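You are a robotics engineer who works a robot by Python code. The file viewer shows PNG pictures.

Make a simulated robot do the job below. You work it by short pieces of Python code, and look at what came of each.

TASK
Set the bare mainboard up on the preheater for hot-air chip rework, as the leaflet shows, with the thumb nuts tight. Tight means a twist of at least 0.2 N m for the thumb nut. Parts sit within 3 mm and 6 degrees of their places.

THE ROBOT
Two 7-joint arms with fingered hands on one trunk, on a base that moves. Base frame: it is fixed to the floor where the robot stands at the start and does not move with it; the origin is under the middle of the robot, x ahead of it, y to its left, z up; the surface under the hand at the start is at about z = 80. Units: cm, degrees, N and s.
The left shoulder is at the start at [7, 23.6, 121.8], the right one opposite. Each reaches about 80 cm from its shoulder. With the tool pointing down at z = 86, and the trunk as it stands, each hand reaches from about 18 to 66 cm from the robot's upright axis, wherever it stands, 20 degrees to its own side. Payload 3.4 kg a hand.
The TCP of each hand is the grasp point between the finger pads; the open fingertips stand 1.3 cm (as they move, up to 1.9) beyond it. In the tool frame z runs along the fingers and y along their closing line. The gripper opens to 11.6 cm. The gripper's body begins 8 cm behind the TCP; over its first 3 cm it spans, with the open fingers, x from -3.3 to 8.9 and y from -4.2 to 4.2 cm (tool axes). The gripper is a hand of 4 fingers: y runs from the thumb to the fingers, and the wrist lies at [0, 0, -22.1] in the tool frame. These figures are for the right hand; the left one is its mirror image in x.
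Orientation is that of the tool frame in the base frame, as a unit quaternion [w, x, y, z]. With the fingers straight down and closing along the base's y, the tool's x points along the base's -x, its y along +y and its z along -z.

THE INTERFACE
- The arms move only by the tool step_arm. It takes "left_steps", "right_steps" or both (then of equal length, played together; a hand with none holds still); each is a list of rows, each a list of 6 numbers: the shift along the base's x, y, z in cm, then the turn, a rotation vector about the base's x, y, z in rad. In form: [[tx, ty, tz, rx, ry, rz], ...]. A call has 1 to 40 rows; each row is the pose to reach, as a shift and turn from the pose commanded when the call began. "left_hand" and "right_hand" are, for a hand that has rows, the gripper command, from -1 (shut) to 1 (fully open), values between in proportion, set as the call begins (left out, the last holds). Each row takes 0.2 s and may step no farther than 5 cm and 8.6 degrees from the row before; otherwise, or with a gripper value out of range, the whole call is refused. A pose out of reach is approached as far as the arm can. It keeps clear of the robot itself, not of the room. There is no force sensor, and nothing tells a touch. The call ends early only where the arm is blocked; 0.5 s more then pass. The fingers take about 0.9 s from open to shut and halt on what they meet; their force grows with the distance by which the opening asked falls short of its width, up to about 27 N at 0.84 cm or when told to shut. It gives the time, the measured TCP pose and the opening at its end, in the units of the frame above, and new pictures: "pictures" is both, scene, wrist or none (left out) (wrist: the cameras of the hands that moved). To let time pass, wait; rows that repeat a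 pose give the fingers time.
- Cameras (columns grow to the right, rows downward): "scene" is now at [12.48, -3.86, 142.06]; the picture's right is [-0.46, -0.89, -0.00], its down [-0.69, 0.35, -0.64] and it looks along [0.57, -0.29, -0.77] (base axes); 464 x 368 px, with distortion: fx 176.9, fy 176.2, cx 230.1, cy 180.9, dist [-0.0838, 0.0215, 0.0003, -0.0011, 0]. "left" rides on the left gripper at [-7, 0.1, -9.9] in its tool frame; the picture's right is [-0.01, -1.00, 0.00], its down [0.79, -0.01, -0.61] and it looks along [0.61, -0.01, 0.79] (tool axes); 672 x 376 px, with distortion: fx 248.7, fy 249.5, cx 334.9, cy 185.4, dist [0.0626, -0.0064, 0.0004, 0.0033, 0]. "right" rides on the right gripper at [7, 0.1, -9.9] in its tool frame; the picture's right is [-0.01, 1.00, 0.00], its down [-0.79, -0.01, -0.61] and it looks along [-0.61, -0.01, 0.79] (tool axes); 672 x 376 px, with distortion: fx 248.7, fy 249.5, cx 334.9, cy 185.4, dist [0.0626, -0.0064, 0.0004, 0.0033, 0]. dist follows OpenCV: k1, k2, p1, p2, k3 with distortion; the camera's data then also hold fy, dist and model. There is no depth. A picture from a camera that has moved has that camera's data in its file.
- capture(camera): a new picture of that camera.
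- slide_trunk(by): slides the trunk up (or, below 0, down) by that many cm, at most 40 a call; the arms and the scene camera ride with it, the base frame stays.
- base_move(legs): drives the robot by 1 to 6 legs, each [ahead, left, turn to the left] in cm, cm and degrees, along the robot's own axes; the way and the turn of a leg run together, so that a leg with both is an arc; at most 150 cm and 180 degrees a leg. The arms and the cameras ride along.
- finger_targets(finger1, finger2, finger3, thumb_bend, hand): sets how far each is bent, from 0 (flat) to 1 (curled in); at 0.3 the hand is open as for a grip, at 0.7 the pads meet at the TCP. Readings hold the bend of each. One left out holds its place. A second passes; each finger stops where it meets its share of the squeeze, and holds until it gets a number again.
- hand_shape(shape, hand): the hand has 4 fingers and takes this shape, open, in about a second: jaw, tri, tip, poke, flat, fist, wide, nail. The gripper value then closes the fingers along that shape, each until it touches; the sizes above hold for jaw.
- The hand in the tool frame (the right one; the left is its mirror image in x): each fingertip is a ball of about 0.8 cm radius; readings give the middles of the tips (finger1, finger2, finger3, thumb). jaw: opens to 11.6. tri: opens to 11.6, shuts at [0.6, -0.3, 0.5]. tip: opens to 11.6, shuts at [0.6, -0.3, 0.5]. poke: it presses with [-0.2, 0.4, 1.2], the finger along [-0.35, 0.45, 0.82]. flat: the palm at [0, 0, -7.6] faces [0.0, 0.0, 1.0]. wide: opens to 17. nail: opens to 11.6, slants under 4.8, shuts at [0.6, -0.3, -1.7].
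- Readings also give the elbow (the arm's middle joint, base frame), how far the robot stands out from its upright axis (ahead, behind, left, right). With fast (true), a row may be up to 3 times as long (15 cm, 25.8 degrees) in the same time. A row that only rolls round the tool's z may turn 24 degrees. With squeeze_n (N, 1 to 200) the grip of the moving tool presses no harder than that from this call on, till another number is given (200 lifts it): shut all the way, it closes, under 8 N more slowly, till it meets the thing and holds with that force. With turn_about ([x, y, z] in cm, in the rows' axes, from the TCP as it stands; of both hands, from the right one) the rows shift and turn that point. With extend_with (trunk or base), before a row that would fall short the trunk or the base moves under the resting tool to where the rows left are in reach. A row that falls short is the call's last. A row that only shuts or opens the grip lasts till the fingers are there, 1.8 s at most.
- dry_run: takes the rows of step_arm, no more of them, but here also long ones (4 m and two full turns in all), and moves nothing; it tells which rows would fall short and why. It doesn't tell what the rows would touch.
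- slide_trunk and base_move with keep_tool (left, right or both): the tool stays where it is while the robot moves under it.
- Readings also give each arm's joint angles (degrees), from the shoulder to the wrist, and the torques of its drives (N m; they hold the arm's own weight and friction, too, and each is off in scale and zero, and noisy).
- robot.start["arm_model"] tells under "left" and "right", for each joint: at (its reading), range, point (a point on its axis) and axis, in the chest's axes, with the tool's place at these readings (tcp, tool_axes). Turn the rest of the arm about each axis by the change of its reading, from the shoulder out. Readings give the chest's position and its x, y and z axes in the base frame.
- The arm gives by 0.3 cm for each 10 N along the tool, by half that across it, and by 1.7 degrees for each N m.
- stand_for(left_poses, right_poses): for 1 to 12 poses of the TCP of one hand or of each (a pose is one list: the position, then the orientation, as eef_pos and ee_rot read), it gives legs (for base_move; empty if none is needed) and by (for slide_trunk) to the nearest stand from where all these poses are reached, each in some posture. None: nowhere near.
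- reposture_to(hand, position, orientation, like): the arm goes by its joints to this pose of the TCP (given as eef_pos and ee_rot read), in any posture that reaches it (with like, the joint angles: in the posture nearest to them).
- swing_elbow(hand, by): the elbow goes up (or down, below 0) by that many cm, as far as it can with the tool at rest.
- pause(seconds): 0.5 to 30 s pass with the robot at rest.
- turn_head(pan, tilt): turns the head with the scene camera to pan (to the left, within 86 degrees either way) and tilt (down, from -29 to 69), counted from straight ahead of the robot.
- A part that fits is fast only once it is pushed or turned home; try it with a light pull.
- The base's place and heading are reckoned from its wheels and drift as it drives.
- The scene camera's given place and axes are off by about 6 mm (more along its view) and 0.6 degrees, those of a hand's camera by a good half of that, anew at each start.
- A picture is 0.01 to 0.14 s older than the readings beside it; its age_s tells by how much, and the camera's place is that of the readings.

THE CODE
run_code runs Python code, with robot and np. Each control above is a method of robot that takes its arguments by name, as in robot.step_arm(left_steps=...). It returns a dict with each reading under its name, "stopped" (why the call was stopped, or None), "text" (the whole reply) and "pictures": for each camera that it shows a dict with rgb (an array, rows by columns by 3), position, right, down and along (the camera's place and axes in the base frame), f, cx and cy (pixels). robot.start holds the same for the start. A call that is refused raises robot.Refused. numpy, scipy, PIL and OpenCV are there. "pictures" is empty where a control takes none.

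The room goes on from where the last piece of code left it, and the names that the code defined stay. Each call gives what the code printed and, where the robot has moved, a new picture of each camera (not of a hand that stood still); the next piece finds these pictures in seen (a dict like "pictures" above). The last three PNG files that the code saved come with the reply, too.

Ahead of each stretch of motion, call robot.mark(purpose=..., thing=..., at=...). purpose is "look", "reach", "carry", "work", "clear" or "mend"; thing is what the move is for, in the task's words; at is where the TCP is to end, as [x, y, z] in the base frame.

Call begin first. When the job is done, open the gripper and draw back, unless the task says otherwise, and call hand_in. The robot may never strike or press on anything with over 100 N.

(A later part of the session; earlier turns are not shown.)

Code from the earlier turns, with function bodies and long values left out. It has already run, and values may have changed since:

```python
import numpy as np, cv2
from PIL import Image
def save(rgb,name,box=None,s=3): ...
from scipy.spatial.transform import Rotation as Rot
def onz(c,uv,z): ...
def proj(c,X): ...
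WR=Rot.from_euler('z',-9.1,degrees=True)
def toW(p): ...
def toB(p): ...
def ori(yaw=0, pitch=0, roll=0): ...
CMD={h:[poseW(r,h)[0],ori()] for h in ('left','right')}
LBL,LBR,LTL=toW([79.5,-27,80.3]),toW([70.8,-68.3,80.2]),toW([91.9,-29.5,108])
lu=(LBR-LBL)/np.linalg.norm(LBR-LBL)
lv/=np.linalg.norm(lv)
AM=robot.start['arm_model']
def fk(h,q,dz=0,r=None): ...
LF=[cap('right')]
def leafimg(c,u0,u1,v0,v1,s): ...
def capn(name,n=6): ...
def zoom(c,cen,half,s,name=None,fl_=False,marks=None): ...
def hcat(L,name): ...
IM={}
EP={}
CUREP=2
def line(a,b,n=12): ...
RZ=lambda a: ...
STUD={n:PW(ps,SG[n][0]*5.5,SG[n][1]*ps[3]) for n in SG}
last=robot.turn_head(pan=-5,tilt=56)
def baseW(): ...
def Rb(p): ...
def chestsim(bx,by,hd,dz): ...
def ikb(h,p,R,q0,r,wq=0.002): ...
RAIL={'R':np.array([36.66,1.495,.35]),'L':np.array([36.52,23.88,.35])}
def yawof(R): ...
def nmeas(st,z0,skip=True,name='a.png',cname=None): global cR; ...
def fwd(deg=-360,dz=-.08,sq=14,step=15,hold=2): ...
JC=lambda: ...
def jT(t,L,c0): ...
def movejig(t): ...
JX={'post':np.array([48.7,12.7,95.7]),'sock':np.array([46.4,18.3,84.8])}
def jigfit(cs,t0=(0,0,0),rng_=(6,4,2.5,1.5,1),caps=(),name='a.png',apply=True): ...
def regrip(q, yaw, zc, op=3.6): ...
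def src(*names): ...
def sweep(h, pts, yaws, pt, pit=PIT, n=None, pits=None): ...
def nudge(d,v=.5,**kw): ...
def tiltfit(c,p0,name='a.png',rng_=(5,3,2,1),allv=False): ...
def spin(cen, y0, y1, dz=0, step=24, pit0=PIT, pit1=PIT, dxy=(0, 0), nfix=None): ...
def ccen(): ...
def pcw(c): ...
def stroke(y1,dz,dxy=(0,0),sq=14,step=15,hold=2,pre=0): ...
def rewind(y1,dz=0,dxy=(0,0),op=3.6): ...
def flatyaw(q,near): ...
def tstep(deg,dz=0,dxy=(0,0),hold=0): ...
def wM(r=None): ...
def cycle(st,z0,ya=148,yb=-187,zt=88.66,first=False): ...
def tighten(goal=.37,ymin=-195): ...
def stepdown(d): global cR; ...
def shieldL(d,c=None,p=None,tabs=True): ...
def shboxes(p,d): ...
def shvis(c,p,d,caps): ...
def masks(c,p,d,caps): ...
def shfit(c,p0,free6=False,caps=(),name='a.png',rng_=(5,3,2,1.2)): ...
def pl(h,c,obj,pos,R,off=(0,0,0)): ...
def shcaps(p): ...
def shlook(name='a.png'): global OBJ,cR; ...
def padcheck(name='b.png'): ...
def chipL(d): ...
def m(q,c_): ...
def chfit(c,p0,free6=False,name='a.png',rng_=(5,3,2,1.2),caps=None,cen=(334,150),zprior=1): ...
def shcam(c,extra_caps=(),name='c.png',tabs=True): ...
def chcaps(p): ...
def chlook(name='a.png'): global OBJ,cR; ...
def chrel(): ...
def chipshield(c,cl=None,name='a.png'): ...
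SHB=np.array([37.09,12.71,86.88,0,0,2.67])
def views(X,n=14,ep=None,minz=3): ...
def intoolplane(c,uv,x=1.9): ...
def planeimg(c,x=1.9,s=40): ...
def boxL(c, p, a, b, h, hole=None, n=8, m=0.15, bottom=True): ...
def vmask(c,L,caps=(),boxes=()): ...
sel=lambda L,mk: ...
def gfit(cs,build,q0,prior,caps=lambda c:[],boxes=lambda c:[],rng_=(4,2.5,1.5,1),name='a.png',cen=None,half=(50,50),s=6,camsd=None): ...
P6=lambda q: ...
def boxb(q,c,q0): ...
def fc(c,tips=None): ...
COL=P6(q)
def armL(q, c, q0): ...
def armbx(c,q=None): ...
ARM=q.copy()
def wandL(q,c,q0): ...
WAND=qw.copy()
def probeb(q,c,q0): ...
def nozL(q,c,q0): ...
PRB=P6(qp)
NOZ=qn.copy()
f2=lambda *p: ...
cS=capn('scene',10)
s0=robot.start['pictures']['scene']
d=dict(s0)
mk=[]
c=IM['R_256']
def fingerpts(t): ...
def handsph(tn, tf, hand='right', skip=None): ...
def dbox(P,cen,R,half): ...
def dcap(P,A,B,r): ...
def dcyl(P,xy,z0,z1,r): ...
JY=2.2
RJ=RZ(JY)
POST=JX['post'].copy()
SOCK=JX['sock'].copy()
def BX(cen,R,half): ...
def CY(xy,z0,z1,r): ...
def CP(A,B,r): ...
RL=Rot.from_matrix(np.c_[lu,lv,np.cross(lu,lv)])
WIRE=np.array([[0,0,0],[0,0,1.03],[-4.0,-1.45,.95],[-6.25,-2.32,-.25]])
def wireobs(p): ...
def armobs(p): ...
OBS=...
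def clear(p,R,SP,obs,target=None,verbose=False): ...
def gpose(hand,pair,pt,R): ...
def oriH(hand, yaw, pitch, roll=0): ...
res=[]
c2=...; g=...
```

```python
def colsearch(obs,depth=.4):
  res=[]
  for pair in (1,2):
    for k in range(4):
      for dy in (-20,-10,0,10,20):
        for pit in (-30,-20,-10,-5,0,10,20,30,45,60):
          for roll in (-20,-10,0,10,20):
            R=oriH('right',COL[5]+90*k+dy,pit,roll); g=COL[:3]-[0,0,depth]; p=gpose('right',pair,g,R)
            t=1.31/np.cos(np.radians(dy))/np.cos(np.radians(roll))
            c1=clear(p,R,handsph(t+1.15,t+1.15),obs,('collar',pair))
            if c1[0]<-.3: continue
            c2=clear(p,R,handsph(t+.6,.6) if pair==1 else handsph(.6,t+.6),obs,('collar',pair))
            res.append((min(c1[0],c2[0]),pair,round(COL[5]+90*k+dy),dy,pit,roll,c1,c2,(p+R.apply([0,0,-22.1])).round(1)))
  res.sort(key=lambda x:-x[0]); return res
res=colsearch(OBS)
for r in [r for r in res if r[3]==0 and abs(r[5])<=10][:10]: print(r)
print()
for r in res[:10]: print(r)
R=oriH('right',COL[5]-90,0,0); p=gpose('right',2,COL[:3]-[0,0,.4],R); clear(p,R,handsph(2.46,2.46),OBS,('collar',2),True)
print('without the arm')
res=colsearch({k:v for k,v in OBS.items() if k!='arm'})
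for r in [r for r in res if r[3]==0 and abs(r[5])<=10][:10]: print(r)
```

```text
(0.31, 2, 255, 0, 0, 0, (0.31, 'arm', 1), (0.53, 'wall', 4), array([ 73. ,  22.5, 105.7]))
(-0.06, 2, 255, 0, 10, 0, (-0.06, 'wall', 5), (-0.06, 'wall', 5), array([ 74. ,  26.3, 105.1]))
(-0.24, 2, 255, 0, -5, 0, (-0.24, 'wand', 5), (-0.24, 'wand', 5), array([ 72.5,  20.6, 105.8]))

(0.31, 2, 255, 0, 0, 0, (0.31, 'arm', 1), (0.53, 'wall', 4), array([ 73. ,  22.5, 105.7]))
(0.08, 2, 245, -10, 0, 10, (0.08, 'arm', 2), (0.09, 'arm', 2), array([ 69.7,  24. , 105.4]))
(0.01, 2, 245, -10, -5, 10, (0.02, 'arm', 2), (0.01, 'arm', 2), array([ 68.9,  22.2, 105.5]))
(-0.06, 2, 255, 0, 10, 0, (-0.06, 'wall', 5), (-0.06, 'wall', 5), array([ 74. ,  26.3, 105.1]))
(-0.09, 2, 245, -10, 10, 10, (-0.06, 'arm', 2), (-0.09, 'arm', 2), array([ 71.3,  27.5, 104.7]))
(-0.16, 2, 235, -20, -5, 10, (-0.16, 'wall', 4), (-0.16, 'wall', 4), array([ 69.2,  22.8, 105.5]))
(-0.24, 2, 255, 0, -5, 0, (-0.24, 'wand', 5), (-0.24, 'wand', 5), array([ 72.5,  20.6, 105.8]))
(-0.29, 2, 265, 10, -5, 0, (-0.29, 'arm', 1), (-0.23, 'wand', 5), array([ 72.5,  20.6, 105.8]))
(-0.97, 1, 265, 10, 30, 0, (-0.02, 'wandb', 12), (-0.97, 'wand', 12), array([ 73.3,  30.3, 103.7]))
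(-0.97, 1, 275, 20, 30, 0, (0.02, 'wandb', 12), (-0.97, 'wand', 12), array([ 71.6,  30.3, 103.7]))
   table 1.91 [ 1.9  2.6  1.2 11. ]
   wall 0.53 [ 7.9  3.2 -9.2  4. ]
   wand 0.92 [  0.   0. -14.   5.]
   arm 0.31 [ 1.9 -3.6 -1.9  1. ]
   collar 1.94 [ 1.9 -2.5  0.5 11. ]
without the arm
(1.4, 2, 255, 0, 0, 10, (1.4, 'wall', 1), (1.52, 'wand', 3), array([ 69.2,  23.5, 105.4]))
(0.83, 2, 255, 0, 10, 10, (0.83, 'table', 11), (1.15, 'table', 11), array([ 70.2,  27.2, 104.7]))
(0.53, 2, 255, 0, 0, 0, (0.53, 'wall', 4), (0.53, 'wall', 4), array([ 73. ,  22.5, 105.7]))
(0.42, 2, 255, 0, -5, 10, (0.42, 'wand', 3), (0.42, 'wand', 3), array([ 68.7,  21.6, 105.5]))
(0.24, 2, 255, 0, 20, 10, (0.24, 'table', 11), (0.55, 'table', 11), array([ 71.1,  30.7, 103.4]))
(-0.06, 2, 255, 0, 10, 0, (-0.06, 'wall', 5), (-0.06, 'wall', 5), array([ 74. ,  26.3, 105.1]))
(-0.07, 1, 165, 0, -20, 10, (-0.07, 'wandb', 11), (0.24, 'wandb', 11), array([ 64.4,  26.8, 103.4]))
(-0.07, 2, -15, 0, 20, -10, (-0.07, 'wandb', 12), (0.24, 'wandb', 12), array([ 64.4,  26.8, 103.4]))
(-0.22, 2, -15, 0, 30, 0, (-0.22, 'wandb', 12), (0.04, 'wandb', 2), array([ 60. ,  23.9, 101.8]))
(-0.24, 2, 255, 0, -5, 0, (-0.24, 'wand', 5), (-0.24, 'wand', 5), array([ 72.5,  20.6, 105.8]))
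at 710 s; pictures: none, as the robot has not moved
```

```python
def handsph(tn,tf,hand='right'):
    S_=[]
    for x,t,tag in ((1.9,tn,1),(-1.9,tf,2)):
        a,b,c,d=fingerpts(t)
        for s in (1,-1):
            S_.append([x,s*a[0],a[1],.8,tag+10]); S_.append([x,s*(a[0]+.1),a[1]+.75,.36,tag+10]); S_.append([x,s*b[0],b[1],.85,tag+10])
            for f in (.33,.66): q=b+(c-b)*f; S_.append([x,s*q[0],q[1],.98,tag])
            S_.append([x,s*c[0],c[1],1.3,tag])
            for f in (.3,.6,.9): q=c+(d-c)*f; S_.append([x,s*q[0],q[1],1.25,tag])
    for x in np.linspace(-2.2,2.2,4):
        for y in np.linspace(-3.1,3.1,5):
            for z in (-8.7,-10.5,-12): S_.append([x,y,z,1.15,3])
    for x in (4.5,6.2,7.9):
        for y in (-1.3,0,1.3):
            for z in (-9.2,-11.2): S_.append([x,y,z,1.15,4])
    for z,r in ((-14,3.8),(-16.5,3.6),(-19,3.8),(-22.1,5.2)): S_.append([0,0,z,r,5])
    S_=np.array(S_)
    if hand=='left': S_[:,0]*=-1
    return S_
for pit,roll in ((0,0),(0,3),(-3,0),(3,0)):
    R=oriH('right',COL[5]-90,pit,roll); p=gpose('right',2,COL[:3]-[0,0,.3],R); print(pit,roll); clear(p,R,handsph(.6,2.45),OBS,('collar',2),True)
print('at the post')
COLP=np.r_[POST[:2],87.9,0,0,JY]
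obsP={k:v for k,v in OBS.items() if k not in('collar',)}
for k in range(4):
    R=oriH('right',JY+90*k,0,0); p=gpose('right',2,COLP[:3]-[0,0,.3],R); print(k); clear(p,R,handsph(.6,2.45),obsP,None,True)
# probe
PRP=np.r_[SOCK[:2],84.44+3.35,0,0,JY]
obs2={k:v for k,v in OBS.items() if k not in('collar','probe','wire')}; obs2.update(collar=BX(COLP[:3]-[0,0,1.72],RJ,[1.31,1.31,1.72]),probe=BX(PRP[:3]-[0,0,1.67],RJ,[.89,.89,1.67]),wire=wireobs(PRP))
obs1={k:v for k,v in OBS.items() if k!='collar'}
res=[]
for pair in (1,2):
  for k in range(4):
    for dy in (-25,-15,0,15,25):
      for pit in (-45,-30,-15,0,10,20,30,40,50):
        for roll in (-20,-10,0,10,20):
          for dep in (.1,.6):
            t=.89/np.cos(np.radians(dy))/np.cos(np.radians(roll)); cs_=[]
            for P_,ob in ((PRB,obs1),(PRP,obs2)):
                R=oriH('right',P_[5]+90*k+dy,pit,roll); p=gpose('right',pair,P_[:3]-[0,0,dep],R)
                cs_.append(clear(p,R,handsph(t+1.15,t+1.15),ob,('probe',pair)))
                if cs_[-1][0]<0: break
                cs_.append(clear(p,R,handsph(t+.6,.6) if pair==1 else handsph(.6,t+.6),ob,('probe',pair)))
            m_=min(c[0] for c in cs_)
            if m_>0: res.append((m_,pair,90*k+dy,dy,pit,roll,dep,cs_))
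res.sort(key=lambda x:-x[0])
for r in res[:14]: print(r)
print()
for r in [r for r in res if r[3]==0][:8]: print(r)
```

```text
0 0
   wall 1.31 [ 1.9  3.8 -3.6  1. ]
   wand 1.34 [  0.   0. -14.   5.]
   arm 0.77 [ 1.9 -3.8 -3.6  1. ]
   collar 1.69 [ 1.9  0.6  0.5 11. ]
0 3
   table 1.87 [-1.9 -2.6  1.2 12. ]
   wall 1.53 [ 1.9  3.8 -3.6  1. ]
   wand 1.51 [  0.   0. -14.   5.]
   arm 0.49 [ 1.9 -3.8 -3.6  1. ]
   collar 1.69 [ 1.9  0.6  0.5 11. ]
-3 0
   wall 1.37 [ 1.9  3.8 -3.6  1. ]
   wand 0.65 [  0.   0. -14.   5.]
   arm 0.77 [-1.9 -4.  -3.   2. ]
   collar 1.68 [ 1.9  0.6  0.5 11. ]
3 0
   table 1.81 [ 1.9  0.7  1.2 11. ]
   wall 1.22 [  0.    0.  -22.1   5. ]
   arm 0.63 [ 1.9 -3.8 -3.6  1. ]
   collar 1.68 [ 1.9  0.6  0.5 11. ]
at the post
0
   board -0.16 [ 1.9  0.6  0.5 11. ]
   post -0.08 [-2.2  0.  -8.7  3. ]
1
   board 0.88 [-1.9  2.4  0.5 12. ]
   post -0.08 [-2.2  0.  -8.7  3. ]
2
   post -0.08 [-2.2  0.  -8.7  3. ]
3
   board 0.88 [-1.9 -2.4  0.5 12. ]
   post -0.08 [-2.2  0.  -8.7  3. ]
(0.55, 1, 15, 15, 20, -10, 0.1, [(1.03, 'leafR', 3), (0.55, 'wire', 11), (0.59, 'post', 2), (0.55, 'wire', 11)])
(0.54, 2, 195, 15, -15, 10, 0.1, [(1.09, 'wire', 12), (0.54, 'wire', 12), (0.58, 'board', 12), (0.54, 'wire', 12)])
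(0.53, 1, 15, 15, 10, -10, 0.1, [(1.08, 'wire', 11), (0.54, 'wire', 11), (0.53, 'post', 1), (0.54, 'wire', 11)])
(0.49, 1, 0, 0, 0, -20, 0.6, [(0.93, 'table', 11), (0.49, 'wire', 11), (0.51, 'railL', 1), (0.49, 'wire', 11)])
(0.49, 1, 0, 0, 10, -20, 0.1, [(0.89, 'wire', 11), (0.49, 'wire', 11), (0.82, 'railL', 11), (0.49, 'wire', 11)])
(0.48, 1, 0, 0, 0, -20, 0.1, [(0.93, 'wire', 11), (0.48, 'wire', 11), (0.85, 'railL', 11), (0.48, 'wire', 11)])
(0.48, 2, 180, 0, -15, 20, 0.1, [(0.87, 'wire', 12), (0.48, 'wire', 12), (0.78, 'railL', 2), (0.48, 'wire', 12)])
(0.47, 1, 0, 0, 20, -20, 0.1, [(0.85, 'wire', 11), (0.47, 'wire', 11), (0.72, 'railL', 1), (0.47, 'wire', 11)])
(0.46, 1, 15, 15, 0, -20, 0.1, [(0.71, 'noz', 2), (0.52, 'wire', 11), (0.46, 'board', 11), (0.52, 'wire', 11)])
(0.45, 1, 15, 15, 10, -10, 0.6, [(1.1, 'wire', 11), (0.58, 'wire', 11), (0.45, 'board', 11), (0.56, 'board', 11)])
(0.44, 1, 15, 15, 10, -20, 0.1, [(0.92, 'noz', 2), (0.52, 'wire', 11), (0.44, 'nutBL', 1), (0.49, 'nutBL', 1)])
(0.43, 1, 0, 0, 30, -20, 0.1, [(0.83, 'wire', 11), (0.43, 'wire', 11), (0.6, 'railL', 1), (0.43, 'wire', 11)])
(0.43, 2, 180, 0, -30, 20, 0.1, [(0.83, 'wire', 12), (0.43, 'wire', 12), (0.6, 'railL', 2), (0.43, 'wire', 12)])
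(0.4, 1, 0, 0, 10, -20, 0.6, [(0.96, 'table', 11), (0.49, 'wire', 11), (0.4, 'railL', 1), (0.49, 'wire', 11)])

(0.49, 1, 0, 0, 0, -20, 0.6, [(0.93, 'table', 11), (0.49, 'wire', 11), (0.51, 'railL', 1), (0.49, 'wire', 11)])
(0.49, 1, 0, 0, 10, -20, 0.1, [(0.89, 'wire', 11), (0.49, 'wire', 11), (0.82, 'railL', 11), (0.49, 'wire', 11)])
(0.48, 1, 0, 0, 0, -20, 0.1, [(0.93, 'wire', 11), (0.48, 'wire', 11), (0.85, 'railL', 11), (0.48, 'wire', 11)])
(0.48, 2, 180, 0, -15, 20, 0.1, [(0.87, 'wire', 12), (0.48, 'wire', 12), (0.78, 'railL', 2), (0.48, 'wire', 12)])
(0.47, 1, 0, 0, 20, -20, 0.1, [(0.85, 'wire', 11), (0.47, 'wire', 11), (0.72, 'railL', 1), (0.47, 'wire', 11)])
(0.43, 1, 0, 0, 30, -20, 0.1, [(0.83, 'wire', 11), (0.43, 'wire', 11), (0.6, 'railL', 1), (0.43, 'wire', 11)])
(0.43, 2, 180, 0, -30, 20, 0.1, [(0.83, 'wire', 12), (0.43, 'wire', 12), (0.6, 'railL', 2), (0.43, 'wire', 12)])
(0.4, 1, 0, 0, 10, -20, 0.6, [(0.96, 'table', 11), (0.49, 'wire', 11), (0.4, 'railL', 1), (0.49, 'wire', 11)])
at 710 s; pictures: none, as the robot has not moved
```

```python
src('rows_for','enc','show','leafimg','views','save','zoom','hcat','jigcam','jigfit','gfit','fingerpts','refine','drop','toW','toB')
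for i in range(3):
    try:
        im=leafimg(LF[i],0,42,0,30,28); save(im,'leaf%d.png'%i)
    except Exception as e: print(e)
```

```text
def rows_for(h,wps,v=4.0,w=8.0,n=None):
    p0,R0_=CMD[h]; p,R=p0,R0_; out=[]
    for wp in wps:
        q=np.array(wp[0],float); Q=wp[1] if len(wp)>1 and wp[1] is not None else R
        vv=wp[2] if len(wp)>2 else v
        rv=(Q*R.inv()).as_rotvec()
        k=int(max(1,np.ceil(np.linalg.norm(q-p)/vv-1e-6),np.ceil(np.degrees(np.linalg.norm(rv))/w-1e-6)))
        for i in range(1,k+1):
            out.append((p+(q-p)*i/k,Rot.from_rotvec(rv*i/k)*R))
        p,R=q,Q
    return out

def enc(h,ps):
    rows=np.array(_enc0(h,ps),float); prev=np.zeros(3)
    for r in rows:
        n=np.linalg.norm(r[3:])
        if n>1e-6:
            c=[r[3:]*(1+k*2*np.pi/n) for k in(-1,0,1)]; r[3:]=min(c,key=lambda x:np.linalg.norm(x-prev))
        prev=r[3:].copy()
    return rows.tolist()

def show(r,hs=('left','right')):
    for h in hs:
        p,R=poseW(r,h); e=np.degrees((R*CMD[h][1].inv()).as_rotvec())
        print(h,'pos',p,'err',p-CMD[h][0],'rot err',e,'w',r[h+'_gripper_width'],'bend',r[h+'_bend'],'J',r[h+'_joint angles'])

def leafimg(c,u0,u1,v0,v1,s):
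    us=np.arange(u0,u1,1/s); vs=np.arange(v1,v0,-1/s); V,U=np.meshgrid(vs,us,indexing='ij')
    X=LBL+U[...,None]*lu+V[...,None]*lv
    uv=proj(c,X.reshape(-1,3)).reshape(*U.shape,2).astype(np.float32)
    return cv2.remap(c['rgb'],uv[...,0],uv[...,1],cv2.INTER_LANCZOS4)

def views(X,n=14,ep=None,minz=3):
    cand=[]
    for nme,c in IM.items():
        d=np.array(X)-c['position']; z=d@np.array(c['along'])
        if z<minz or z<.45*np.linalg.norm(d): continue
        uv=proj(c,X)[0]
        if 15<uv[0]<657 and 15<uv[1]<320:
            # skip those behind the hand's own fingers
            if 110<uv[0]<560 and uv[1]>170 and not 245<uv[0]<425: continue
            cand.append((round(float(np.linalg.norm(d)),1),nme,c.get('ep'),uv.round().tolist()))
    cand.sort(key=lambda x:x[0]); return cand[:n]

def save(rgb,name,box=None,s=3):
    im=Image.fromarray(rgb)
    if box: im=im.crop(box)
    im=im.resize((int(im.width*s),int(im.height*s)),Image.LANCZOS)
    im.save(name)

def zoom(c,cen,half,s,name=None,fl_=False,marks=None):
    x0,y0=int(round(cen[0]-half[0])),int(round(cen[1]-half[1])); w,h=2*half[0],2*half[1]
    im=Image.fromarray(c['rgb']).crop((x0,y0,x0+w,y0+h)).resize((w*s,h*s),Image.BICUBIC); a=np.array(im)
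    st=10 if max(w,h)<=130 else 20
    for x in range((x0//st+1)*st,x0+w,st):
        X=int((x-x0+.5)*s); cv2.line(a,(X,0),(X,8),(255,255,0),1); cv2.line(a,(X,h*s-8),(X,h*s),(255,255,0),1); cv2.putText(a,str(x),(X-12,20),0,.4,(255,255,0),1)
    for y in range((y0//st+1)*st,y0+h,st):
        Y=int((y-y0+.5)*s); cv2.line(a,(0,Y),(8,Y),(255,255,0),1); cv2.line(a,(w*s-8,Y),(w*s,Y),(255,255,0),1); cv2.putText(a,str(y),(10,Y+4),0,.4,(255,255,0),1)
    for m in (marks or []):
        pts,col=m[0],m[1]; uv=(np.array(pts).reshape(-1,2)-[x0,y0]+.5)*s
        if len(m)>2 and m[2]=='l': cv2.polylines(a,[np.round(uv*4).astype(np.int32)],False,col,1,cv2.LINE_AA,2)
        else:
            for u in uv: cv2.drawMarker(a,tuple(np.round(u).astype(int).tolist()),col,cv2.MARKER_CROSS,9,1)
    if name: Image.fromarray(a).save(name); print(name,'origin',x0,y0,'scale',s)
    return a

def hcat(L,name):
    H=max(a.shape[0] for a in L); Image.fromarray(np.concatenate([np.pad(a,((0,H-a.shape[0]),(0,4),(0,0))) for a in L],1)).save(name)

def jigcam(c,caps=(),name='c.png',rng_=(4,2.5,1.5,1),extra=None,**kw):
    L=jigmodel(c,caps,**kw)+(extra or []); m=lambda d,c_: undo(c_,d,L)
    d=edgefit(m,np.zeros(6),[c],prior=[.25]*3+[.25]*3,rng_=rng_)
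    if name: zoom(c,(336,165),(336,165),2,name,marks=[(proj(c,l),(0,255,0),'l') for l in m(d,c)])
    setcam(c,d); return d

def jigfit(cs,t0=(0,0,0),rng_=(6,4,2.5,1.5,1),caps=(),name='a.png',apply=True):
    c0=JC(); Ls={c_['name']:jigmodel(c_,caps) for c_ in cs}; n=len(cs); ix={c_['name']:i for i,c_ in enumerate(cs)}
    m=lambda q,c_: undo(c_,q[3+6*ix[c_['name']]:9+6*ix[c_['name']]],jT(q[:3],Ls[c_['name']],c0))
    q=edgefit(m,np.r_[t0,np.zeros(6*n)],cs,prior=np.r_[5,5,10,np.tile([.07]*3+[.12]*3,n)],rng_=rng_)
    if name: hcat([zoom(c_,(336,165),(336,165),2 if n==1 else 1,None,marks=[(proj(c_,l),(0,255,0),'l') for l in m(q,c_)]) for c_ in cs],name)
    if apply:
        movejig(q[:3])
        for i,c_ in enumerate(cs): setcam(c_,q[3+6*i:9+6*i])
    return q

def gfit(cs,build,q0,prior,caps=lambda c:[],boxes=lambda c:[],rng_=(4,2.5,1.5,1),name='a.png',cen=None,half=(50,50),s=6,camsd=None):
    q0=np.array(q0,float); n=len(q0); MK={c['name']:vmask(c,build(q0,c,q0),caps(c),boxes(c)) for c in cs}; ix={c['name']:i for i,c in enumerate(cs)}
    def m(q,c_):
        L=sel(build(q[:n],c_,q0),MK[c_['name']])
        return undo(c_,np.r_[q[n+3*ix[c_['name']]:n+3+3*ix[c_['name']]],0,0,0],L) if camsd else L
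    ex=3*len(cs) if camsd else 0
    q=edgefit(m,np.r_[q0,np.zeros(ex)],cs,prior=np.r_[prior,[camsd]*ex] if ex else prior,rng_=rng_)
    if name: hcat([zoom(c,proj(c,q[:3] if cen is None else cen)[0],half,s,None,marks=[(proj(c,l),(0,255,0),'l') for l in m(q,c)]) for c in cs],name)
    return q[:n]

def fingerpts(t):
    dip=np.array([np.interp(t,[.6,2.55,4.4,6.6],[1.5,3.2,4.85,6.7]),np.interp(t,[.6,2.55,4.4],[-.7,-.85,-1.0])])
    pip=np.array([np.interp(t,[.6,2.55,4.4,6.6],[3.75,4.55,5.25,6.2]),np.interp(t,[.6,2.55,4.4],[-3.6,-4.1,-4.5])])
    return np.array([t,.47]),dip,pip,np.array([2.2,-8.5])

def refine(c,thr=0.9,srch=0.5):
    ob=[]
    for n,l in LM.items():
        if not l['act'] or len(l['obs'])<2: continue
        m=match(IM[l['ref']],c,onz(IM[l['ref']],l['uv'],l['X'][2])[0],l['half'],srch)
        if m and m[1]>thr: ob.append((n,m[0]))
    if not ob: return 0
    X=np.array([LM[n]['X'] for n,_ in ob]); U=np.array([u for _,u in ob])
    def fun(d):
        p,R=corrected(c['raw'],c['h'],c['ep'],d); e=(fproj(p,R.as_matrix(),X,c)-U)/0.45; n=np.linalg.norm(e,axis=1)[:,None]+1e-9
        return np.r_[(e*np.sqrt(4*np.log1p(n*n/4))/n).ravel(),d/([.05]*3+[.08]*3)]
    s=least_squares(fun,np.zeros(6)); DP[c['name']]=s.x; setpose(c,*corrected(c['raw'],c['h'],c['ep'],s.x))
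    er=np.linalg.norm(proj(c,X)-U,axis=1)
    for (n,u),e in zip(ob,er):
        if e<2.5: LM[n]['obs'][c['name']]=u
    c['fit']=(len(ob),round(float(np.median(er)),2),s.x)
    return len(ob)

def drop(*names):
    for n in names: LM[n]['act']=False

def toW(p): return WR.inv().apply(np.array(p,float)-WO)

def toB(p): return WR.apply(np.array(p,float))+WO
at 710 s; pictures: none, as the robot has not moved
```

```python
print(type(LF),len(LF))
im=leafimg(LF[1],0,42,0,30,30); print(im.shape); Image.fromarray(im).save('a.png')
r=robot.capture(camera='scene'); print(r.keys())
sc=r['pictures']['scene'] if 'pictures' in r else r
save(sc['rgb'],'b.png',s=2.5)
```

```text
<class 'list'> 3
(900, 1260, 3)
dict_keys(['stopped', 'text', 'taken', 'pictures'])
at 710 s; pictures: a.png, b.png
```

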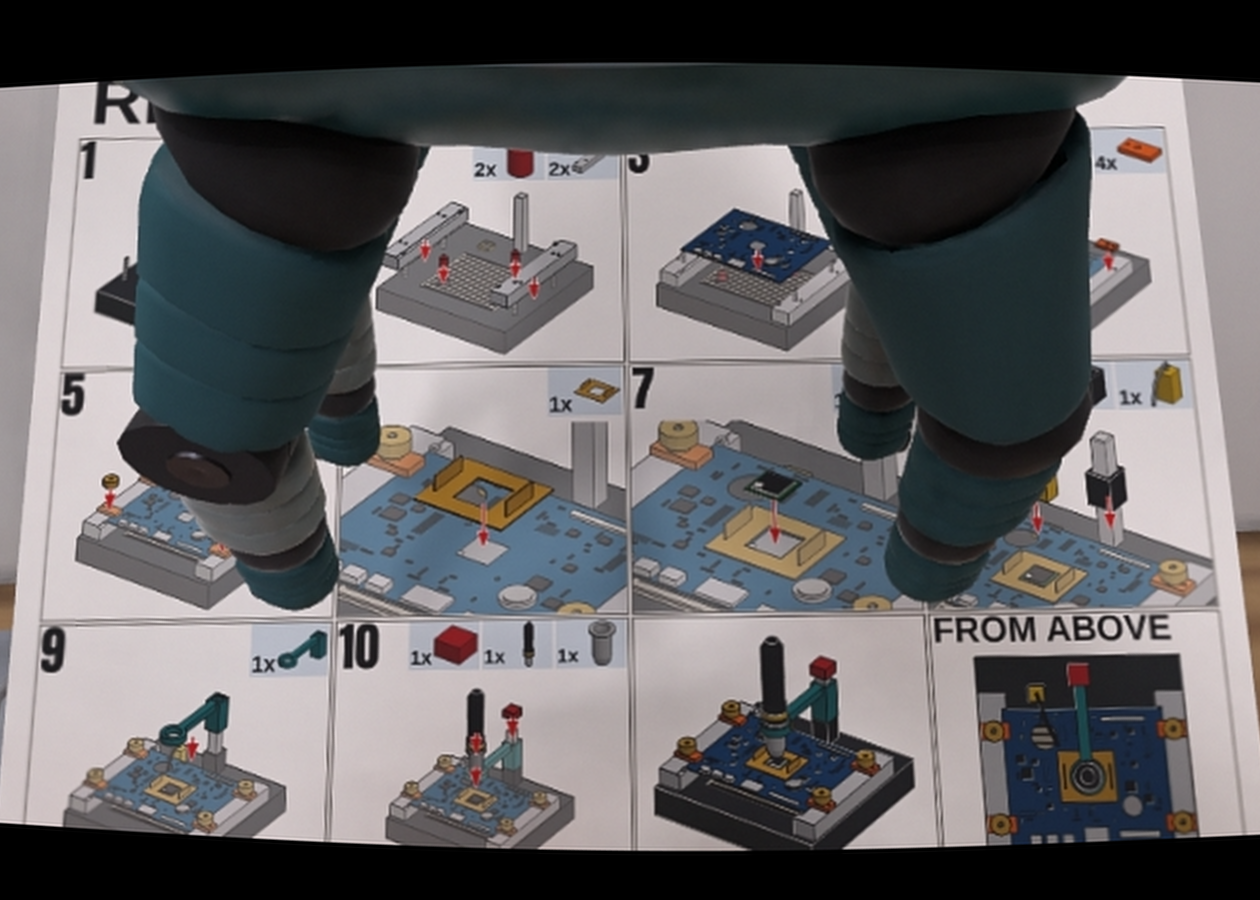

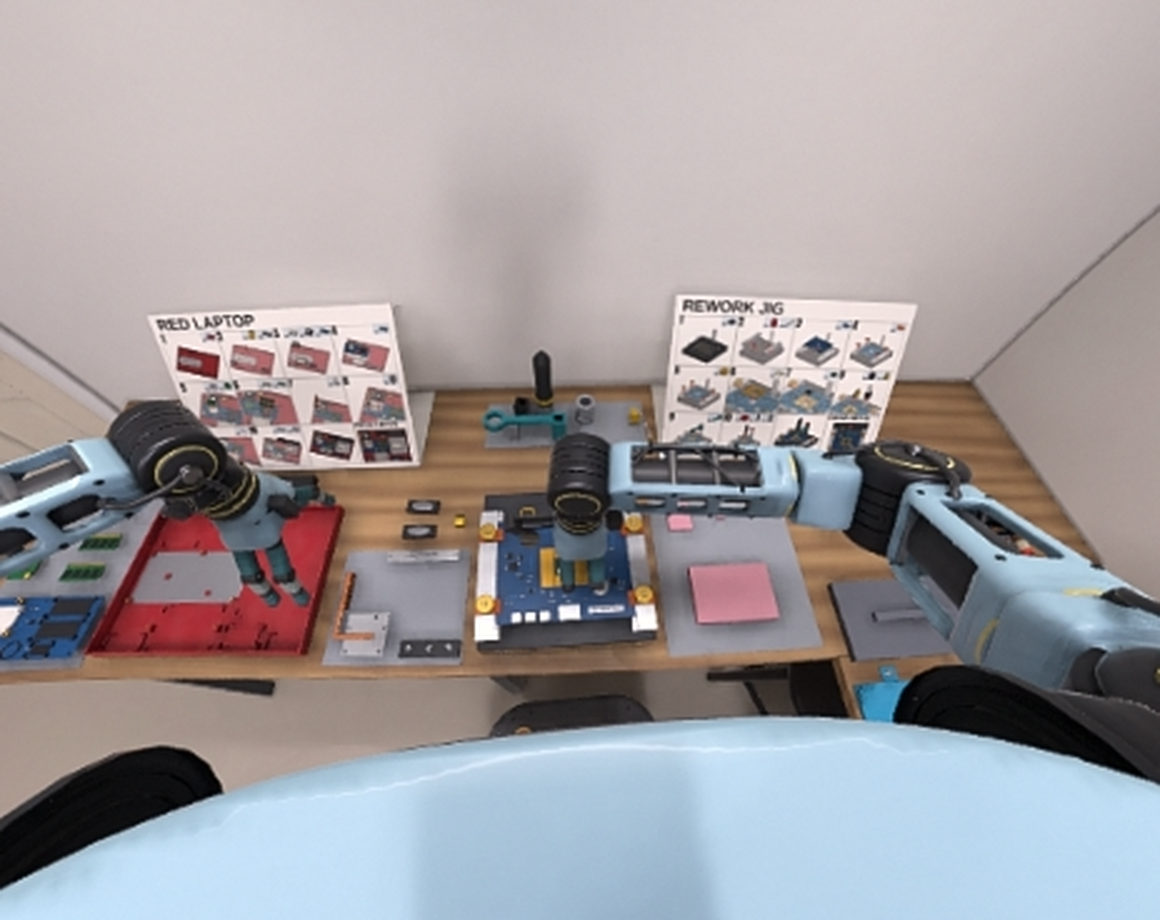

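```python
vs=views([70,15,84],n=14); print(vs)
print(views([60.3,3,81],n=6))
hcat([zoom(IM[v[1]],(336,188),(336,188),1) for v in vs[:2]],'a.png')
hcat([zoom(IM[v[1]],(336,188),(336,188),1) for v in vs[2:4]],'b.png')
hcat([zoom(IM[v[1]],(336,188),(336,188),1) for v in vs[4:6]],'c.png')
```

```text
[(17.0, 'L_19', 2, [606.0, 129.0]), (19.3, 'L_10', 2, [146.0, 64.0]), (20.5, 'L_13', 2, [157.0, 56.0]), (20.7, 'L_18', 2, [524.0, 93.0]), (21.7, 'L_22', 2, [527.0, 64.0]), (35.7, 'L5', 2, [374.0, 203.0]), (35.7, 'L_6', 2, [374.0, 202.0]), (37.8, 'R_238', 6, [402.0, 305.0]), (39.8, 'Rc1', 2, [380.0, 297.0]), (41.6, 'R_271', 6, [342.0, 305.0]), (41.7, 'R_270', 6, [342.0, 304.0]), (41.7, 'R_272', 6, [342.0, 306.0]), (41.7, 'R_275', 6, [344.0, 309.0]), (41.9, 'R_274', 6, [343.0, 308.0])]
[(19.9, 'L_21', 2, [362.0, 284.0]), (20.0, 'L_20', 2, [363.0, 284.0]), (22.2, 'L_19', 2, [362.0, 246.0]), (25.5, 'R_130', 6, [655.0, 16.0]), (25.9, 'L_18', 2, [354.0, 205.0]), (26.1, 'L_22', 2, [357.0, 187.0])]
at 710 s; pictures: a.png, b.png, c.png
```

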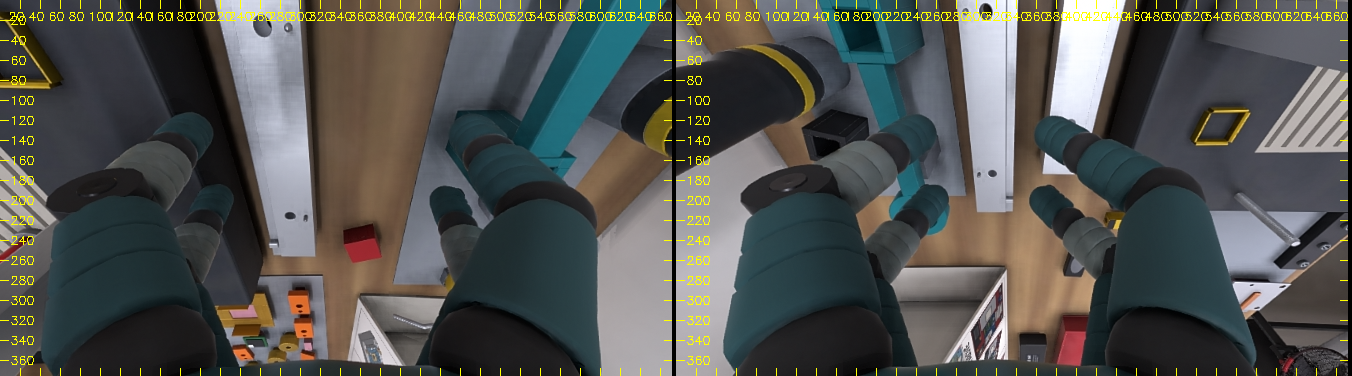

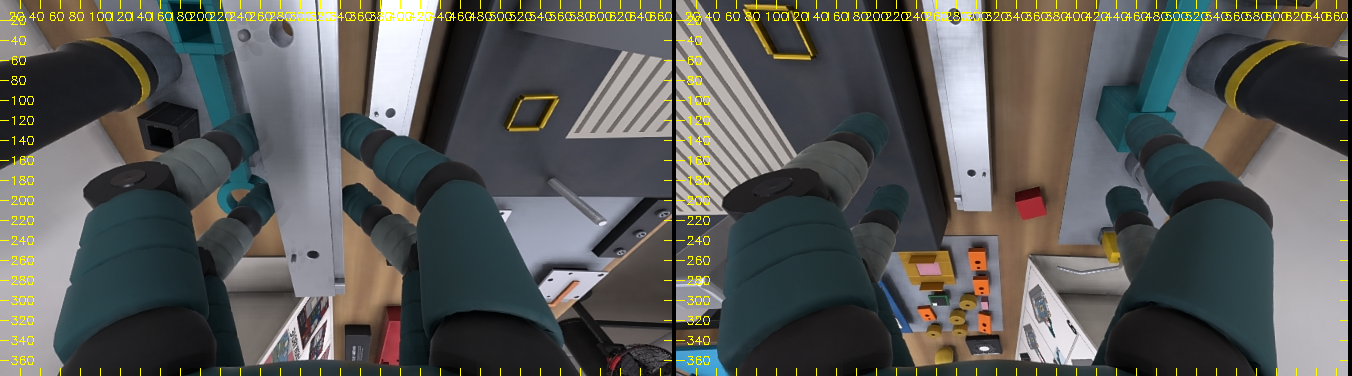

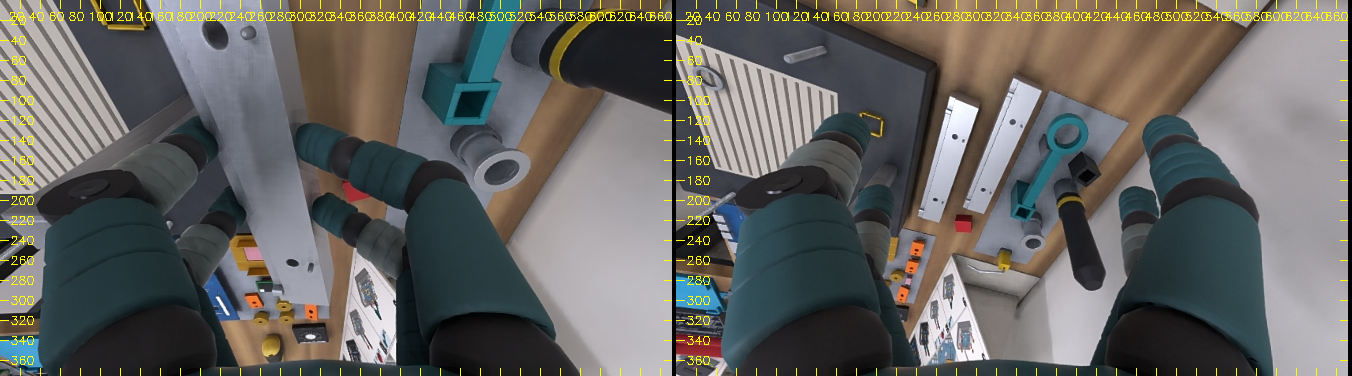

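```python
print(ARM,NOZ,WAND,COL,COLP,PRB,PRP,POST,SOCK)
import itertools
obsA={k:v for k,v in OBS.items() if k not in('collar','probe','wire')}
res=[]
def clear2(p,R,SP,obs,tname):
    P=p+R.apply(SP[:,:3]); best=(9,None)
    for n,f in obs.items():
        d=f(P)-SP[:,3]
        if n==tname: d=np.where(SP[:,4]>10,9,d)
        i=d.argmin()
        if d[i]<best[0]: best=(round(float(d[i]),2),n,int(SP[i,4]))
    return best
for op in (2.2,2.6):
  t=op/2+.8
  for hand in ('left',):
    SP=handsph(t,t,hand)
    for yc in (17,18,19,19.5,20,20.5,21):
        for roll in (0,5,10,15,20):
            R=oriH(hand,270.3,0,roll)
            if R.apply([0,0,-1])[0]>0: R=oriH(hand,270.3,0,-roll)
            p=np.array([66.57,yc,85.05])-R.apply([0,0,.47])
            print(op,yc,roll,clear2(p,R,SP,{k:obsA[k] for k in('wand','wandb','noz','wall')},'arm'),end=' | ')
        print()
```

```text
[66.57 13.17 85.6  90.32  1.32  0.82  5.42 12.19  2.19  1.46  0.67  0.02] [70.52  8.   85.57  1.89  1.16  1.4 ] [72.52 15.91  1.56  1.68  1.69] [ 72.5   20.65  83.57   0.     0.   -14.66] [49.19 13.11 87.9   0.    0.    2.2 ] [69.69 -1.99 83.5   0.    0.   -0.23] [46.73 18.64 87.79  0.    0.    2.2 ] [49.19 13.11 95.7 ] [46.73 18.64 84.8 ]
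2.2 17 0 (-1.09, 'wand', 2) | 2.2 17 5 (-0.72, 'wand', 2) | 2.2 17 10 (-0.31, 'wand', 2) | 2.2 17 15 (0.13, 'wand', 2) | 2.2 17 20 (0.59, 'wand', 2) | 
2.2 18 0 (-1.25, 'wand', 2) | 2.2 18 5 (-0.85, 'wand', 2) | 2.2 18 10 (-0.43, 'wand', 2) | 2.2 18 15 (0.03, 'wand', 2) | 2.2 18 20 (0.51, 'wand', 2) | 
2.2 19 0 (-0.87, 'wand', 2) | 2.2 19 5 (-0.53, 'wand', 2) | 2.2 19 10 (-0.16, 'wand', 2) | 2.2 19 15 (0.26, 'wand', 2) | 2.2 19 20 (0.71, 'wand', 2) | 
2.2 19.5 0 (-0.54, 'wand', 2) | 2.2 19.5 5 (-0.24, 'wand', 2) | 2.2 19.5 10 (0.1, 'wand', 2) | 2.2 19.5 15 (0.48, 'wand', 2) | 2.2 19.5 20 (0.9, 'wand', 2) | 
2.2 20 0 (-0.15, 'wand', 2) | 2.2 20 5 (0.1, 'wand', 2) | 2.2 20 10 (0.41, 'wand', 2) | 2.2 20 15 (0.76, 'wand', 2) | 2.2 20 20 (1.15, 'wand', 2) | 
2.2 20.5 0 (0.26, 'wand', 2) | 2.2 20.5 5 (0.48, 'wand', 2) | 2.2 20.5 10 (0.76, 'wand', 2) | 2.2 20.5 15 (1.08, 'wand', 2) | 2.2 20.5 20 (1.44, 'wand', 2) | 
2.2 21 0 (0.7, 'wand', 2) | 2.2 21 5 (0.89, 'wand', 2) | 2.2 21 10 (1.14, 'wand', 2) | 2.2 21 15 (1.43, 'wand', 2) | 2.2 21 20 (1.77, 'wand', 2) | 
2.6 17 0 (-1.16, 'wand', 2) | 2.6 17 5 (-0.79, 'wand', 2) | 2.6 17 10 (-0.38, 'wand', 2) | 2.6 17 15 (0.06, 'wand', 2) | 2.6 17 20 (0.53, 'wand', 2) | 
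2.6 18 0 (-1.33, 'wand', 2) | 2.6 18 5 (-0.93, 'wand', 2) | 2.6 18 10 (-0.5, 'wand', 2) | 2.6 18 15 (-0.04, 'wand', 2) | 2.6 18 20 (0.45, 'wand', 2) | 
2.6 19 0 (-0.93, 'wand', 2) | 2.6 19 5 (-0.6, 'wand', 2) | 2.6 19 10 (-0.22, 'wand', 2) | 2.6 19 15 (0.2, 'wand', 2) | 2.6 19 20 (0.65, 'wand', 2) | 
2.6 19.5 0 (-0.59, 'wand', 2) | 2.6 19.5 5 (-0.3, 'wand', 2) | 2.6 19.5 10 (0.04, 'wand', 2) | 2.6 19.5 15 (0.42, 'wand', 2) | 2.6 19.5 20 (0.85, 'wand', 2) | 
2.6 20 0 (-0.2, 'wand', 2) | 2.6 20 5 (0.05, 'wand', 2) | 2.6 20 10 (0.35, 'wand', 2) | 2.6 20 15 (0.71, 'wand', 2) | 2.6 20 20 (1.1, 'wand', 2) | 
2.6 20.5 0 (0.22, 'wand', 2) | 2.6 20.5 5 (0.44, 'wand', 2) | 2.6 20.5 10 (0.71, 'wand', 2) | 2.6 20.5 15 (1.03, 'wand', 2) | 2.6 20.5 20 (1.39, 'wand', 2) | 
2.6 21 0 (0.66, 'wand', 2) | 2.6 21 5 (0.85, 'wand', 2) | 2.6 21 10 (1.1, 'wand', 2) | 2.6 21 15 (1.39, 'wand', 2) | 2.6 21 20 (1.72, 'wand', 2) |
at 710 s; pictures: none, as the robot has not moved
```

```python
obsN={k:v for k,v in OBS.items() if k not in('collar','probe','wire','arm')}
SP=handsph(4.8/2+.8,4.8/2+.8,'right')
for yaw in (-30,-15,0,15,30,45,60):
    print('noz',yaw,[clear(gpose('right',1,[70.52,8,85.35],oriH('right',yaw,p_,0)),oriH('right',yaw,p_,0),SP,obsN,('noz',1)) for p_ in (0,10,20,30)])
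SP=handsph(3.6/2+.8,3.6/2+.8,'right')
for yaw in (-15,0,15,30,45,60,75,90,105):
    print('cap',yaw,[clear(gpose('right',1,[60.3,3,81.3],oriH('right',yaw,p_,0)),oriH('right',yaw,p_,0),SP,{k:v for k,v in obsN.items() if k!='table'},('cap',1)) for p_ in (0,10,20,30)])
KL=[('col',gpose('left',2,[72.5,20.65,83.27],oriH('left',255.3,0,0)),oriH('left',255.3,0,0)),
    ('colup',gpose('left',2,[72.5,20.65,93],oriH('left',255.3,0,0)),oriH('left',255.3,0,0)),
    ('colpost',gpose('left',2,[49.19,13.11,100],oriH('left',272.2,0,0)),oriH('left',272.2,0,0)),
    ('colseat',gpose('left',2,[49.19,13.11,88],oriH('left',272.2,0,0)),oriH('left',272.2,0,0)),
    ('arm',np.array([66.57,20.5,85.5]),oriH('left',270.3,0,0)),
    ('armpost',np.array([41.87,12.83,102]),oriH('left',362.2,0,0)),
    ('armseat',np.array([41.87,12.83,93.2]),oriH('left',362.2,0,0))]
KR=[('prb',gpose('right',1,[69.69,-1.99,83.4],oriH('right',15,20,-10)),oriH('right',15,20,-10)),
    ('sock',gpose('right',1,[46.73,18.64,87.7],oriH('right',17,20,-10)),oriH('right',17,20,-10)),
    ('noz',gpose('right',1,[70.52,8,85.35],oriH('right',20,20,0)),oriH('right',20,20,0)),
    ('ring',gpose('right',1,[37.03,12.65,99.5],oriH('right',70,20,0)),oriH('right',70,20,0)),
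    ('cap',gpose('right',1,[60.3,3,81.3],oriH('right',15,15,0)),oriH('right',15,15,0)),
    ('capP',gpose('right',1,[49.19,13.11,97],oriH('right',2,15,0)),oriH('right',2,15,0))]
print([round(float(x),1) for x in np.array(AM['left']['range']).ravel()]); print([round(float(x),1) for x in np.array(AM['right']['range']).ravel()])
def reachall(bx,by,hd,dz,KL=KL,KR=KR,verbose=False):
    r=chestsim(bx,by,hd,dz); out=[]
    for h,K in (('left',KL),('right',KR)):
        q=np.array(last[h+'_joint angles'])
        for n,p,R in K:
            best=None
            for q0 in (q,np.array(last[h+'_joint angles'])):
                qq,e=ikb(h,p,R,q0,r)
                if best is None or e<best[1]-.02: best=(qq,e)
                if e<.05: break
            q=best[0]; rg=np.array(AM[h]['range']); mg=np.minimum(q-rg[:,0],rg[:,1]-q)
            out.append((n,round(best[1],2)))
            if verbose: print(n,round(best[1],2),q.round(0),'margin',mg.min().round(1),'elbow',fk(h,q,0,r)[2][3].round(0))
    return out
for b in ((14,2,0,0),(14,2,0,-5),(16,3,0,0),(18,3,0,0),(18,3,0,5)):
    print(b,reachall(*b))
```

```text
noz -30 [(0.86, 'wand', 1), (0.44, 'wand', 1), (0.19, 'wand', 1), (0.13, 'wand', 1)]
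noz -15 [(0.44, 'wand', 1), (0.51, 'wand', 1), (0.76, 'wand', 1), (0.6, 'wand', 2)]
noz 0 [(0.68, 'wand', 2), (0.33, 'wand', 2), (0.19, 'wand', 2), (0.37, 'wand', 2)]
noz 15 [(-0.59, 'wand', 2), (-0.37, 'wand', 2), (0.16, 'wand', 2), (0.91, 'wand', 2)]
noz 30 [(-0.76, 'wand', 2), (0.03, 'wand', 2), (0.83, 'wand', 2), (1.15, 'wand', 12)]
noz 45 [(0.33, 'wand', 3), (0.99, 'wand', 12), (1.15, 'wand', 12), (1.42, 'wand', 12)]
noz 60 [(1.04, 'wand', 3), (1.8, 'wand', 12), (1.97, 'wand', 12), (2.07, 'noz', 1)]
cap -15 [(1.93, 'cap', 1), (1.87, 'cap', 1), (1.81, 'cap', 1), (1.08, 'heater', 4)]
cap 0 [(1.97, 'cap', 12), (1.96, 'cap', 12), (1.92, 'cap', 1), (1.08, 'heater', 4)]
cap 15 [(2.02, 'cap', 12), (2.0, 'cap', 12), (2.02, 'cap', 12), (1.08, 'heater', 4)]
cap 30 [(1.97, 'cap', 12), (1.96, 'cap', 12), (1.92, 'cap', 1), (1.16, 'heater', 4)]
cap 45 [(1.93, 'cap', 1), (1.87, 'cap', 1), (1.81, 'cap', 1), (1.76, 'cap', 1)]
cap 60 [(1.85, 'cap', 1), (1.85, 'cap', 1), (1.86, 'cap', 1), (1.73, 'heater', 1)]
cap 75 [(1.93, 'cap', 1), (1.87, 'cap', 1), (1.81, 'cap', 1), (1.76, 'cap', 1)]
cap 90 [(1.97, 'cap', 12), (1.96, 'cap', 12), (1.32, 'leafR', 4), (0.57, 'leafR', 4)]
cap 105 [(1.77, 'heater', 2), (1.58, 'leafR', 4), (-0.06, 'leafR', 4), (-1.28, 'leafR', 4)]
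[-66.0, 170.0, -23.0, 147.0, -147.0, 147.0, 2.0, 144.0, -164.0, 164.0, -115.0, 115.0, -172.0, 172.0]
[-66.0, 170.0, -23.0, 147.0, -147.0, 147.0, 2.0, 144.0, -164.0, 164.0, -115.0, 115.0, -172.0, 172.0]
(14, 2, 0, 0) [('col', np.float64(0.0)), ('colup', np.float64(0.0)), ('colpost', np.float64(0.0)), ('colseat', np.float64(0.0)), ('arm', np.float64(0.0)), ('armpost', np.float64(0.01)), ('armseat', np.float64(0.12)), ('prb', np.float64(0.0)), ('sock', np.float64(0.0)), ('noz', np.float64(0.0)), ('ring', np.float64(0.0)), ('cap', np.float64(0.0)), ('capP', np.float64(0.0))]
(14, 2, 0, -5) [('col', np.float64(0.0)), ('colup', np.float64(0.0)), ('colpost', np.float64(0.0)), ('colseat', np.float64(0.0)), ('arm', np.float64(0.0)), ('armpost', np.float64(0.0)), ('armseat', np.float64(0.0)), ('prb', np.float64(0.0)), ('sock', np.float64(0.0)), ('noz', np.float64(0.0)), ('ring', np.float64(0.0)), ('cap', np.float64(0.0)), ('capP', np.float64(0.0))]
(16, 3, 0, 0) [('col', np.float64(0.0)), ('colup', np.float64(0.0)), ('colpost', np.float64(0.0)), ('colseat', np.float64(0.0)), ('arm', np.float64(0.0)), ('armpost', np.float64(0.11)), ('armseat', np.float64(0.03)), ('prb', np.float64(0.0)), ('sock', np.float64(0.0)), ('noz', np.float64(0.0)), ('ring', np.float64(0.0)), ('cap', np.float64(0.0)), ('capP', np.float64(0.0))]
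(18, 3, 0, 0) [('col', np.float64(0.0)), ('colup', np.float64(0.0)), ('colpost', np.float64(0.0)), ('colseat', np.float64(0.0)), ('arm', np.float64(0.0)), ('armpost', np.float64(1.17)), ('armseat', np.float64(0.43)), ('prb', np.float64(0.0)), ('sock', np.float64(0.0)), ('noz', np.float64(0.0)), ('ring', np.float64(0.0)), ('cap', np.float64(0.0)), ('capP', np.float64(0.0))]
(18, 3, 0, 5) [('col', np.float64(0.0)), ('colup', np.float64(0.0)), ('colpost', np.float64(0.0)), ('colseat', np.float64(0.0)), ('arm', np.float64(0.0)), ('armpost', np.float64(3.35)), ('armseat', np.float64(0.0)), ('prb', np.float64(0.0)), ('sock', np.float64(0.0)), ('noz', np.float64(0.0)), ('ring', np.float64(0.0)), ('cap', np.float64(0.0)), ('capP', np.float64(0.0))]
at 710 s; pictures: none, as the robot has not moved
```

```python
for b in ((14,2,0,0),(14,2,0,-7),(12,2,0,-10)):
    print(b); reachall(*b,verbose=True)
def poseB(p,R):
    q=(WR*R).as_quat(); return [float(x) for x in toB(p)]+[float(q[3]),float(q[0]),float(q[1]),float(q[2])]
t=robot.stand_for(left_poses=[poseB(p,R) for n,p,R in KL],right_poses=[poseB(p,R) for n,p,R in KR]); print(t['text'])
print(baseW(), toW([23.67,.52,0]),EP[CUREP])
```

```text
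(14, 2, 0, 0)
col 0.0 [  71.   24.  -87.   51. -101.   75.   13.] margin 39.6 elbow [ 46.  34. 114.]
colup 0.0 [ 79.  29. -84.  62. -99.  86.  18.] margin 28.9 elbow [ 46.  36. 118.]
colpost 0.0 [ 81.  49. -81. 129. -93.  95.  82.] margin 14.6 elbow [ 41.  44. 120.]
colseat 0.0 [  70.   48.  -93.  124. -111.   83.   80.] margin 20.0 elbow [ 40.  44. 115.]
arm 0.0 [  71.   36.  -89.   79. -103.   77.   45.] margin 37.5 elbow [ 44.  39. 115.]
armpost 0.01 [ 150.   25. -137.  142.  -56.   47.  172.] margin 0.0 elbow [ 35.  35. 144.]
armseat 0.12 [  32.   38.  -56.  140. -126.  115.  172.] margin 0.0 elbow [ 35.  40. 104.]
prb 0.0 [  74.   10. -101.   70.   56.  -68.  -33.] margin 33.3 elbow [ 47. -24. 115.]
sock 0.0 [  71.  -22. -102.   78.   53.  -91.   -1.] margin 1.4 elbow [ 44.  -9. 114.]
noz 0.0 [ 72.  -3. -92.  53.  62. -63. -48.] margin 20.2 elbow [ 47. -18. 114.]
ring 0.0 [ 83.   3. -89. 124.  69. -82. -38.] margin 19.6 elbow [ 48. -20. 119.]
cap 0.0 [ 68.  14. -98.  84.  56. -68. -26.] margin 36.5 elbow [ 46. -25. 112.]
capP 0.0 [ 79.  -3. -87.  97.  64. -96.   7.] margin 18.6 elbow [ 48. -17. 117.]
(14, 2, 0, -7)
col 0.0 [ 77.  28. -85.  60. -99.  83.  17.] margin 32.0 elbow [ 46.  36. 110.]
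colup 0.0 [ 86.  30. -82.  64. -96.  93.  19.] margin 21.6 elbow [ 46.  37. 114.]
colpost 0.0 [ 92.  48. -78. 127. -80. 100.  82.] margin 15.2 elbow [ 41.  44. 117.]
colseat 0.0 [  80.   49.  -90.  128. -100.   88.   82.] margin 15.5 elbow [ 41.  44. 112.]
arm 0.0 [ 80.  39. -89.  85. -97.  83.  47.] margin 31.5 elbow [ 44.  40. 111.]
armpost 0.0 [ 147.   39. -121.  139.  -53.   68.  172.] margin 0.0 elbow [ 35.  41. 134.]
armseat 0.0 [ 151.   20. -140.  142.  -56.   40.  172.] margin 0.0 elbow [ 36.  33. 137.]
prb 0.0 [ 80.  14. -95.  77.  59. -76. -34.] margin 36.7 elbow [ 48. -26. 111.]
sock 0.0 [ 79. -21. -95.  83.  60. -98.  -1.] margin 2.0 elbow [ 45.  -9. 111.]
noz 0.0 [ 78.   0. -88.  61.  65. -71. -46.] margin 23.4 elbow [ 48. -19. 110.]
ring 0.0 [ 88.   1. -78. 123.  79. -88. -39.] margin 20.7 elbow [ 48. -20. 115.]
cap 0.0 [ 73.  16. -92.  92.  60. -77. -26.] margin 38.3 elbow [ 47. -27. 108.]
capP 0.0 [  86.   -4.  -81.   97.   72. -102.    6.] margin 13.4 elbow [ 48. -17. 114.]
(12, 2, 0, -10)
col 0.0 [ 80.  24. -84.  52. -98.  86.  13.] margin 29.1 elbow [ 45.  34. 108.]
colup 0.0 [ 89.  25. -82.  53. -95.  96.  14.] margin 18.9 elbow [ 45.  34. 113.]
colpost 0.0 [ 97.  46. -78. 121. -77. 102.  79.] margin 12.8 elbow [ 40.  43. 116.]
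colseat 0.0 [ 85.  48. -89. 125. -94.  90.  79.] margin 19.2 elbow [ 39.  44. 111.]
arm 0.0 [ 83.  36. -89.  80. -95.  86.  44.] margin 28.9 elbow [ 43.  39. 110.]
armpost 0.0 [ 138.   43. -110.  133.  -54.   79.  172.] margin 0.0 elbow [ 34.  42. 128.]
armseat 0.0 [ 144.   31. -132.  138.  -60.   56.  172.] margin 0.0 elbow [ 35.  38. 131.]
prb 0.0 [ 81.  12. -92.  73.  61. -78. -39.] margin 35.2 elbow [ 46. -25. 109.]
sock 0.0 [ 83. -20. -91.  81.  62. -99.  -5.] margin 2.6 elbow [ 43. -10. 109.]
noz 0.0 [ 80.  -2. -85.  55.  67. -73. -51.] margin 20.6 elbow [ 46. -18. 108.]
ring 0.0 [ 90.   2. -73. 120.  84. -91. -44.] margin 24.2 elbow [ 46. -20. 113.]
cap 0.0 [ 75.  15. -89.  89.  63. -79. -30.] margin 35.7 elbow [ 45. -26. 106.]
capP 0.0 [  90.   -5.  -78.   93.   75. -103.    2.] margin 12.2 elbow [ 46. -17. 113.]
legs: None
by: None
(array([ 1.82, 11.22]), np.float64(3.3382791508316063)) [ 1.46 12.05  0.  ] [ 0.57 -0.13 -0.    0.01  0.    1.04]
at 710 s; pictures: scene
```

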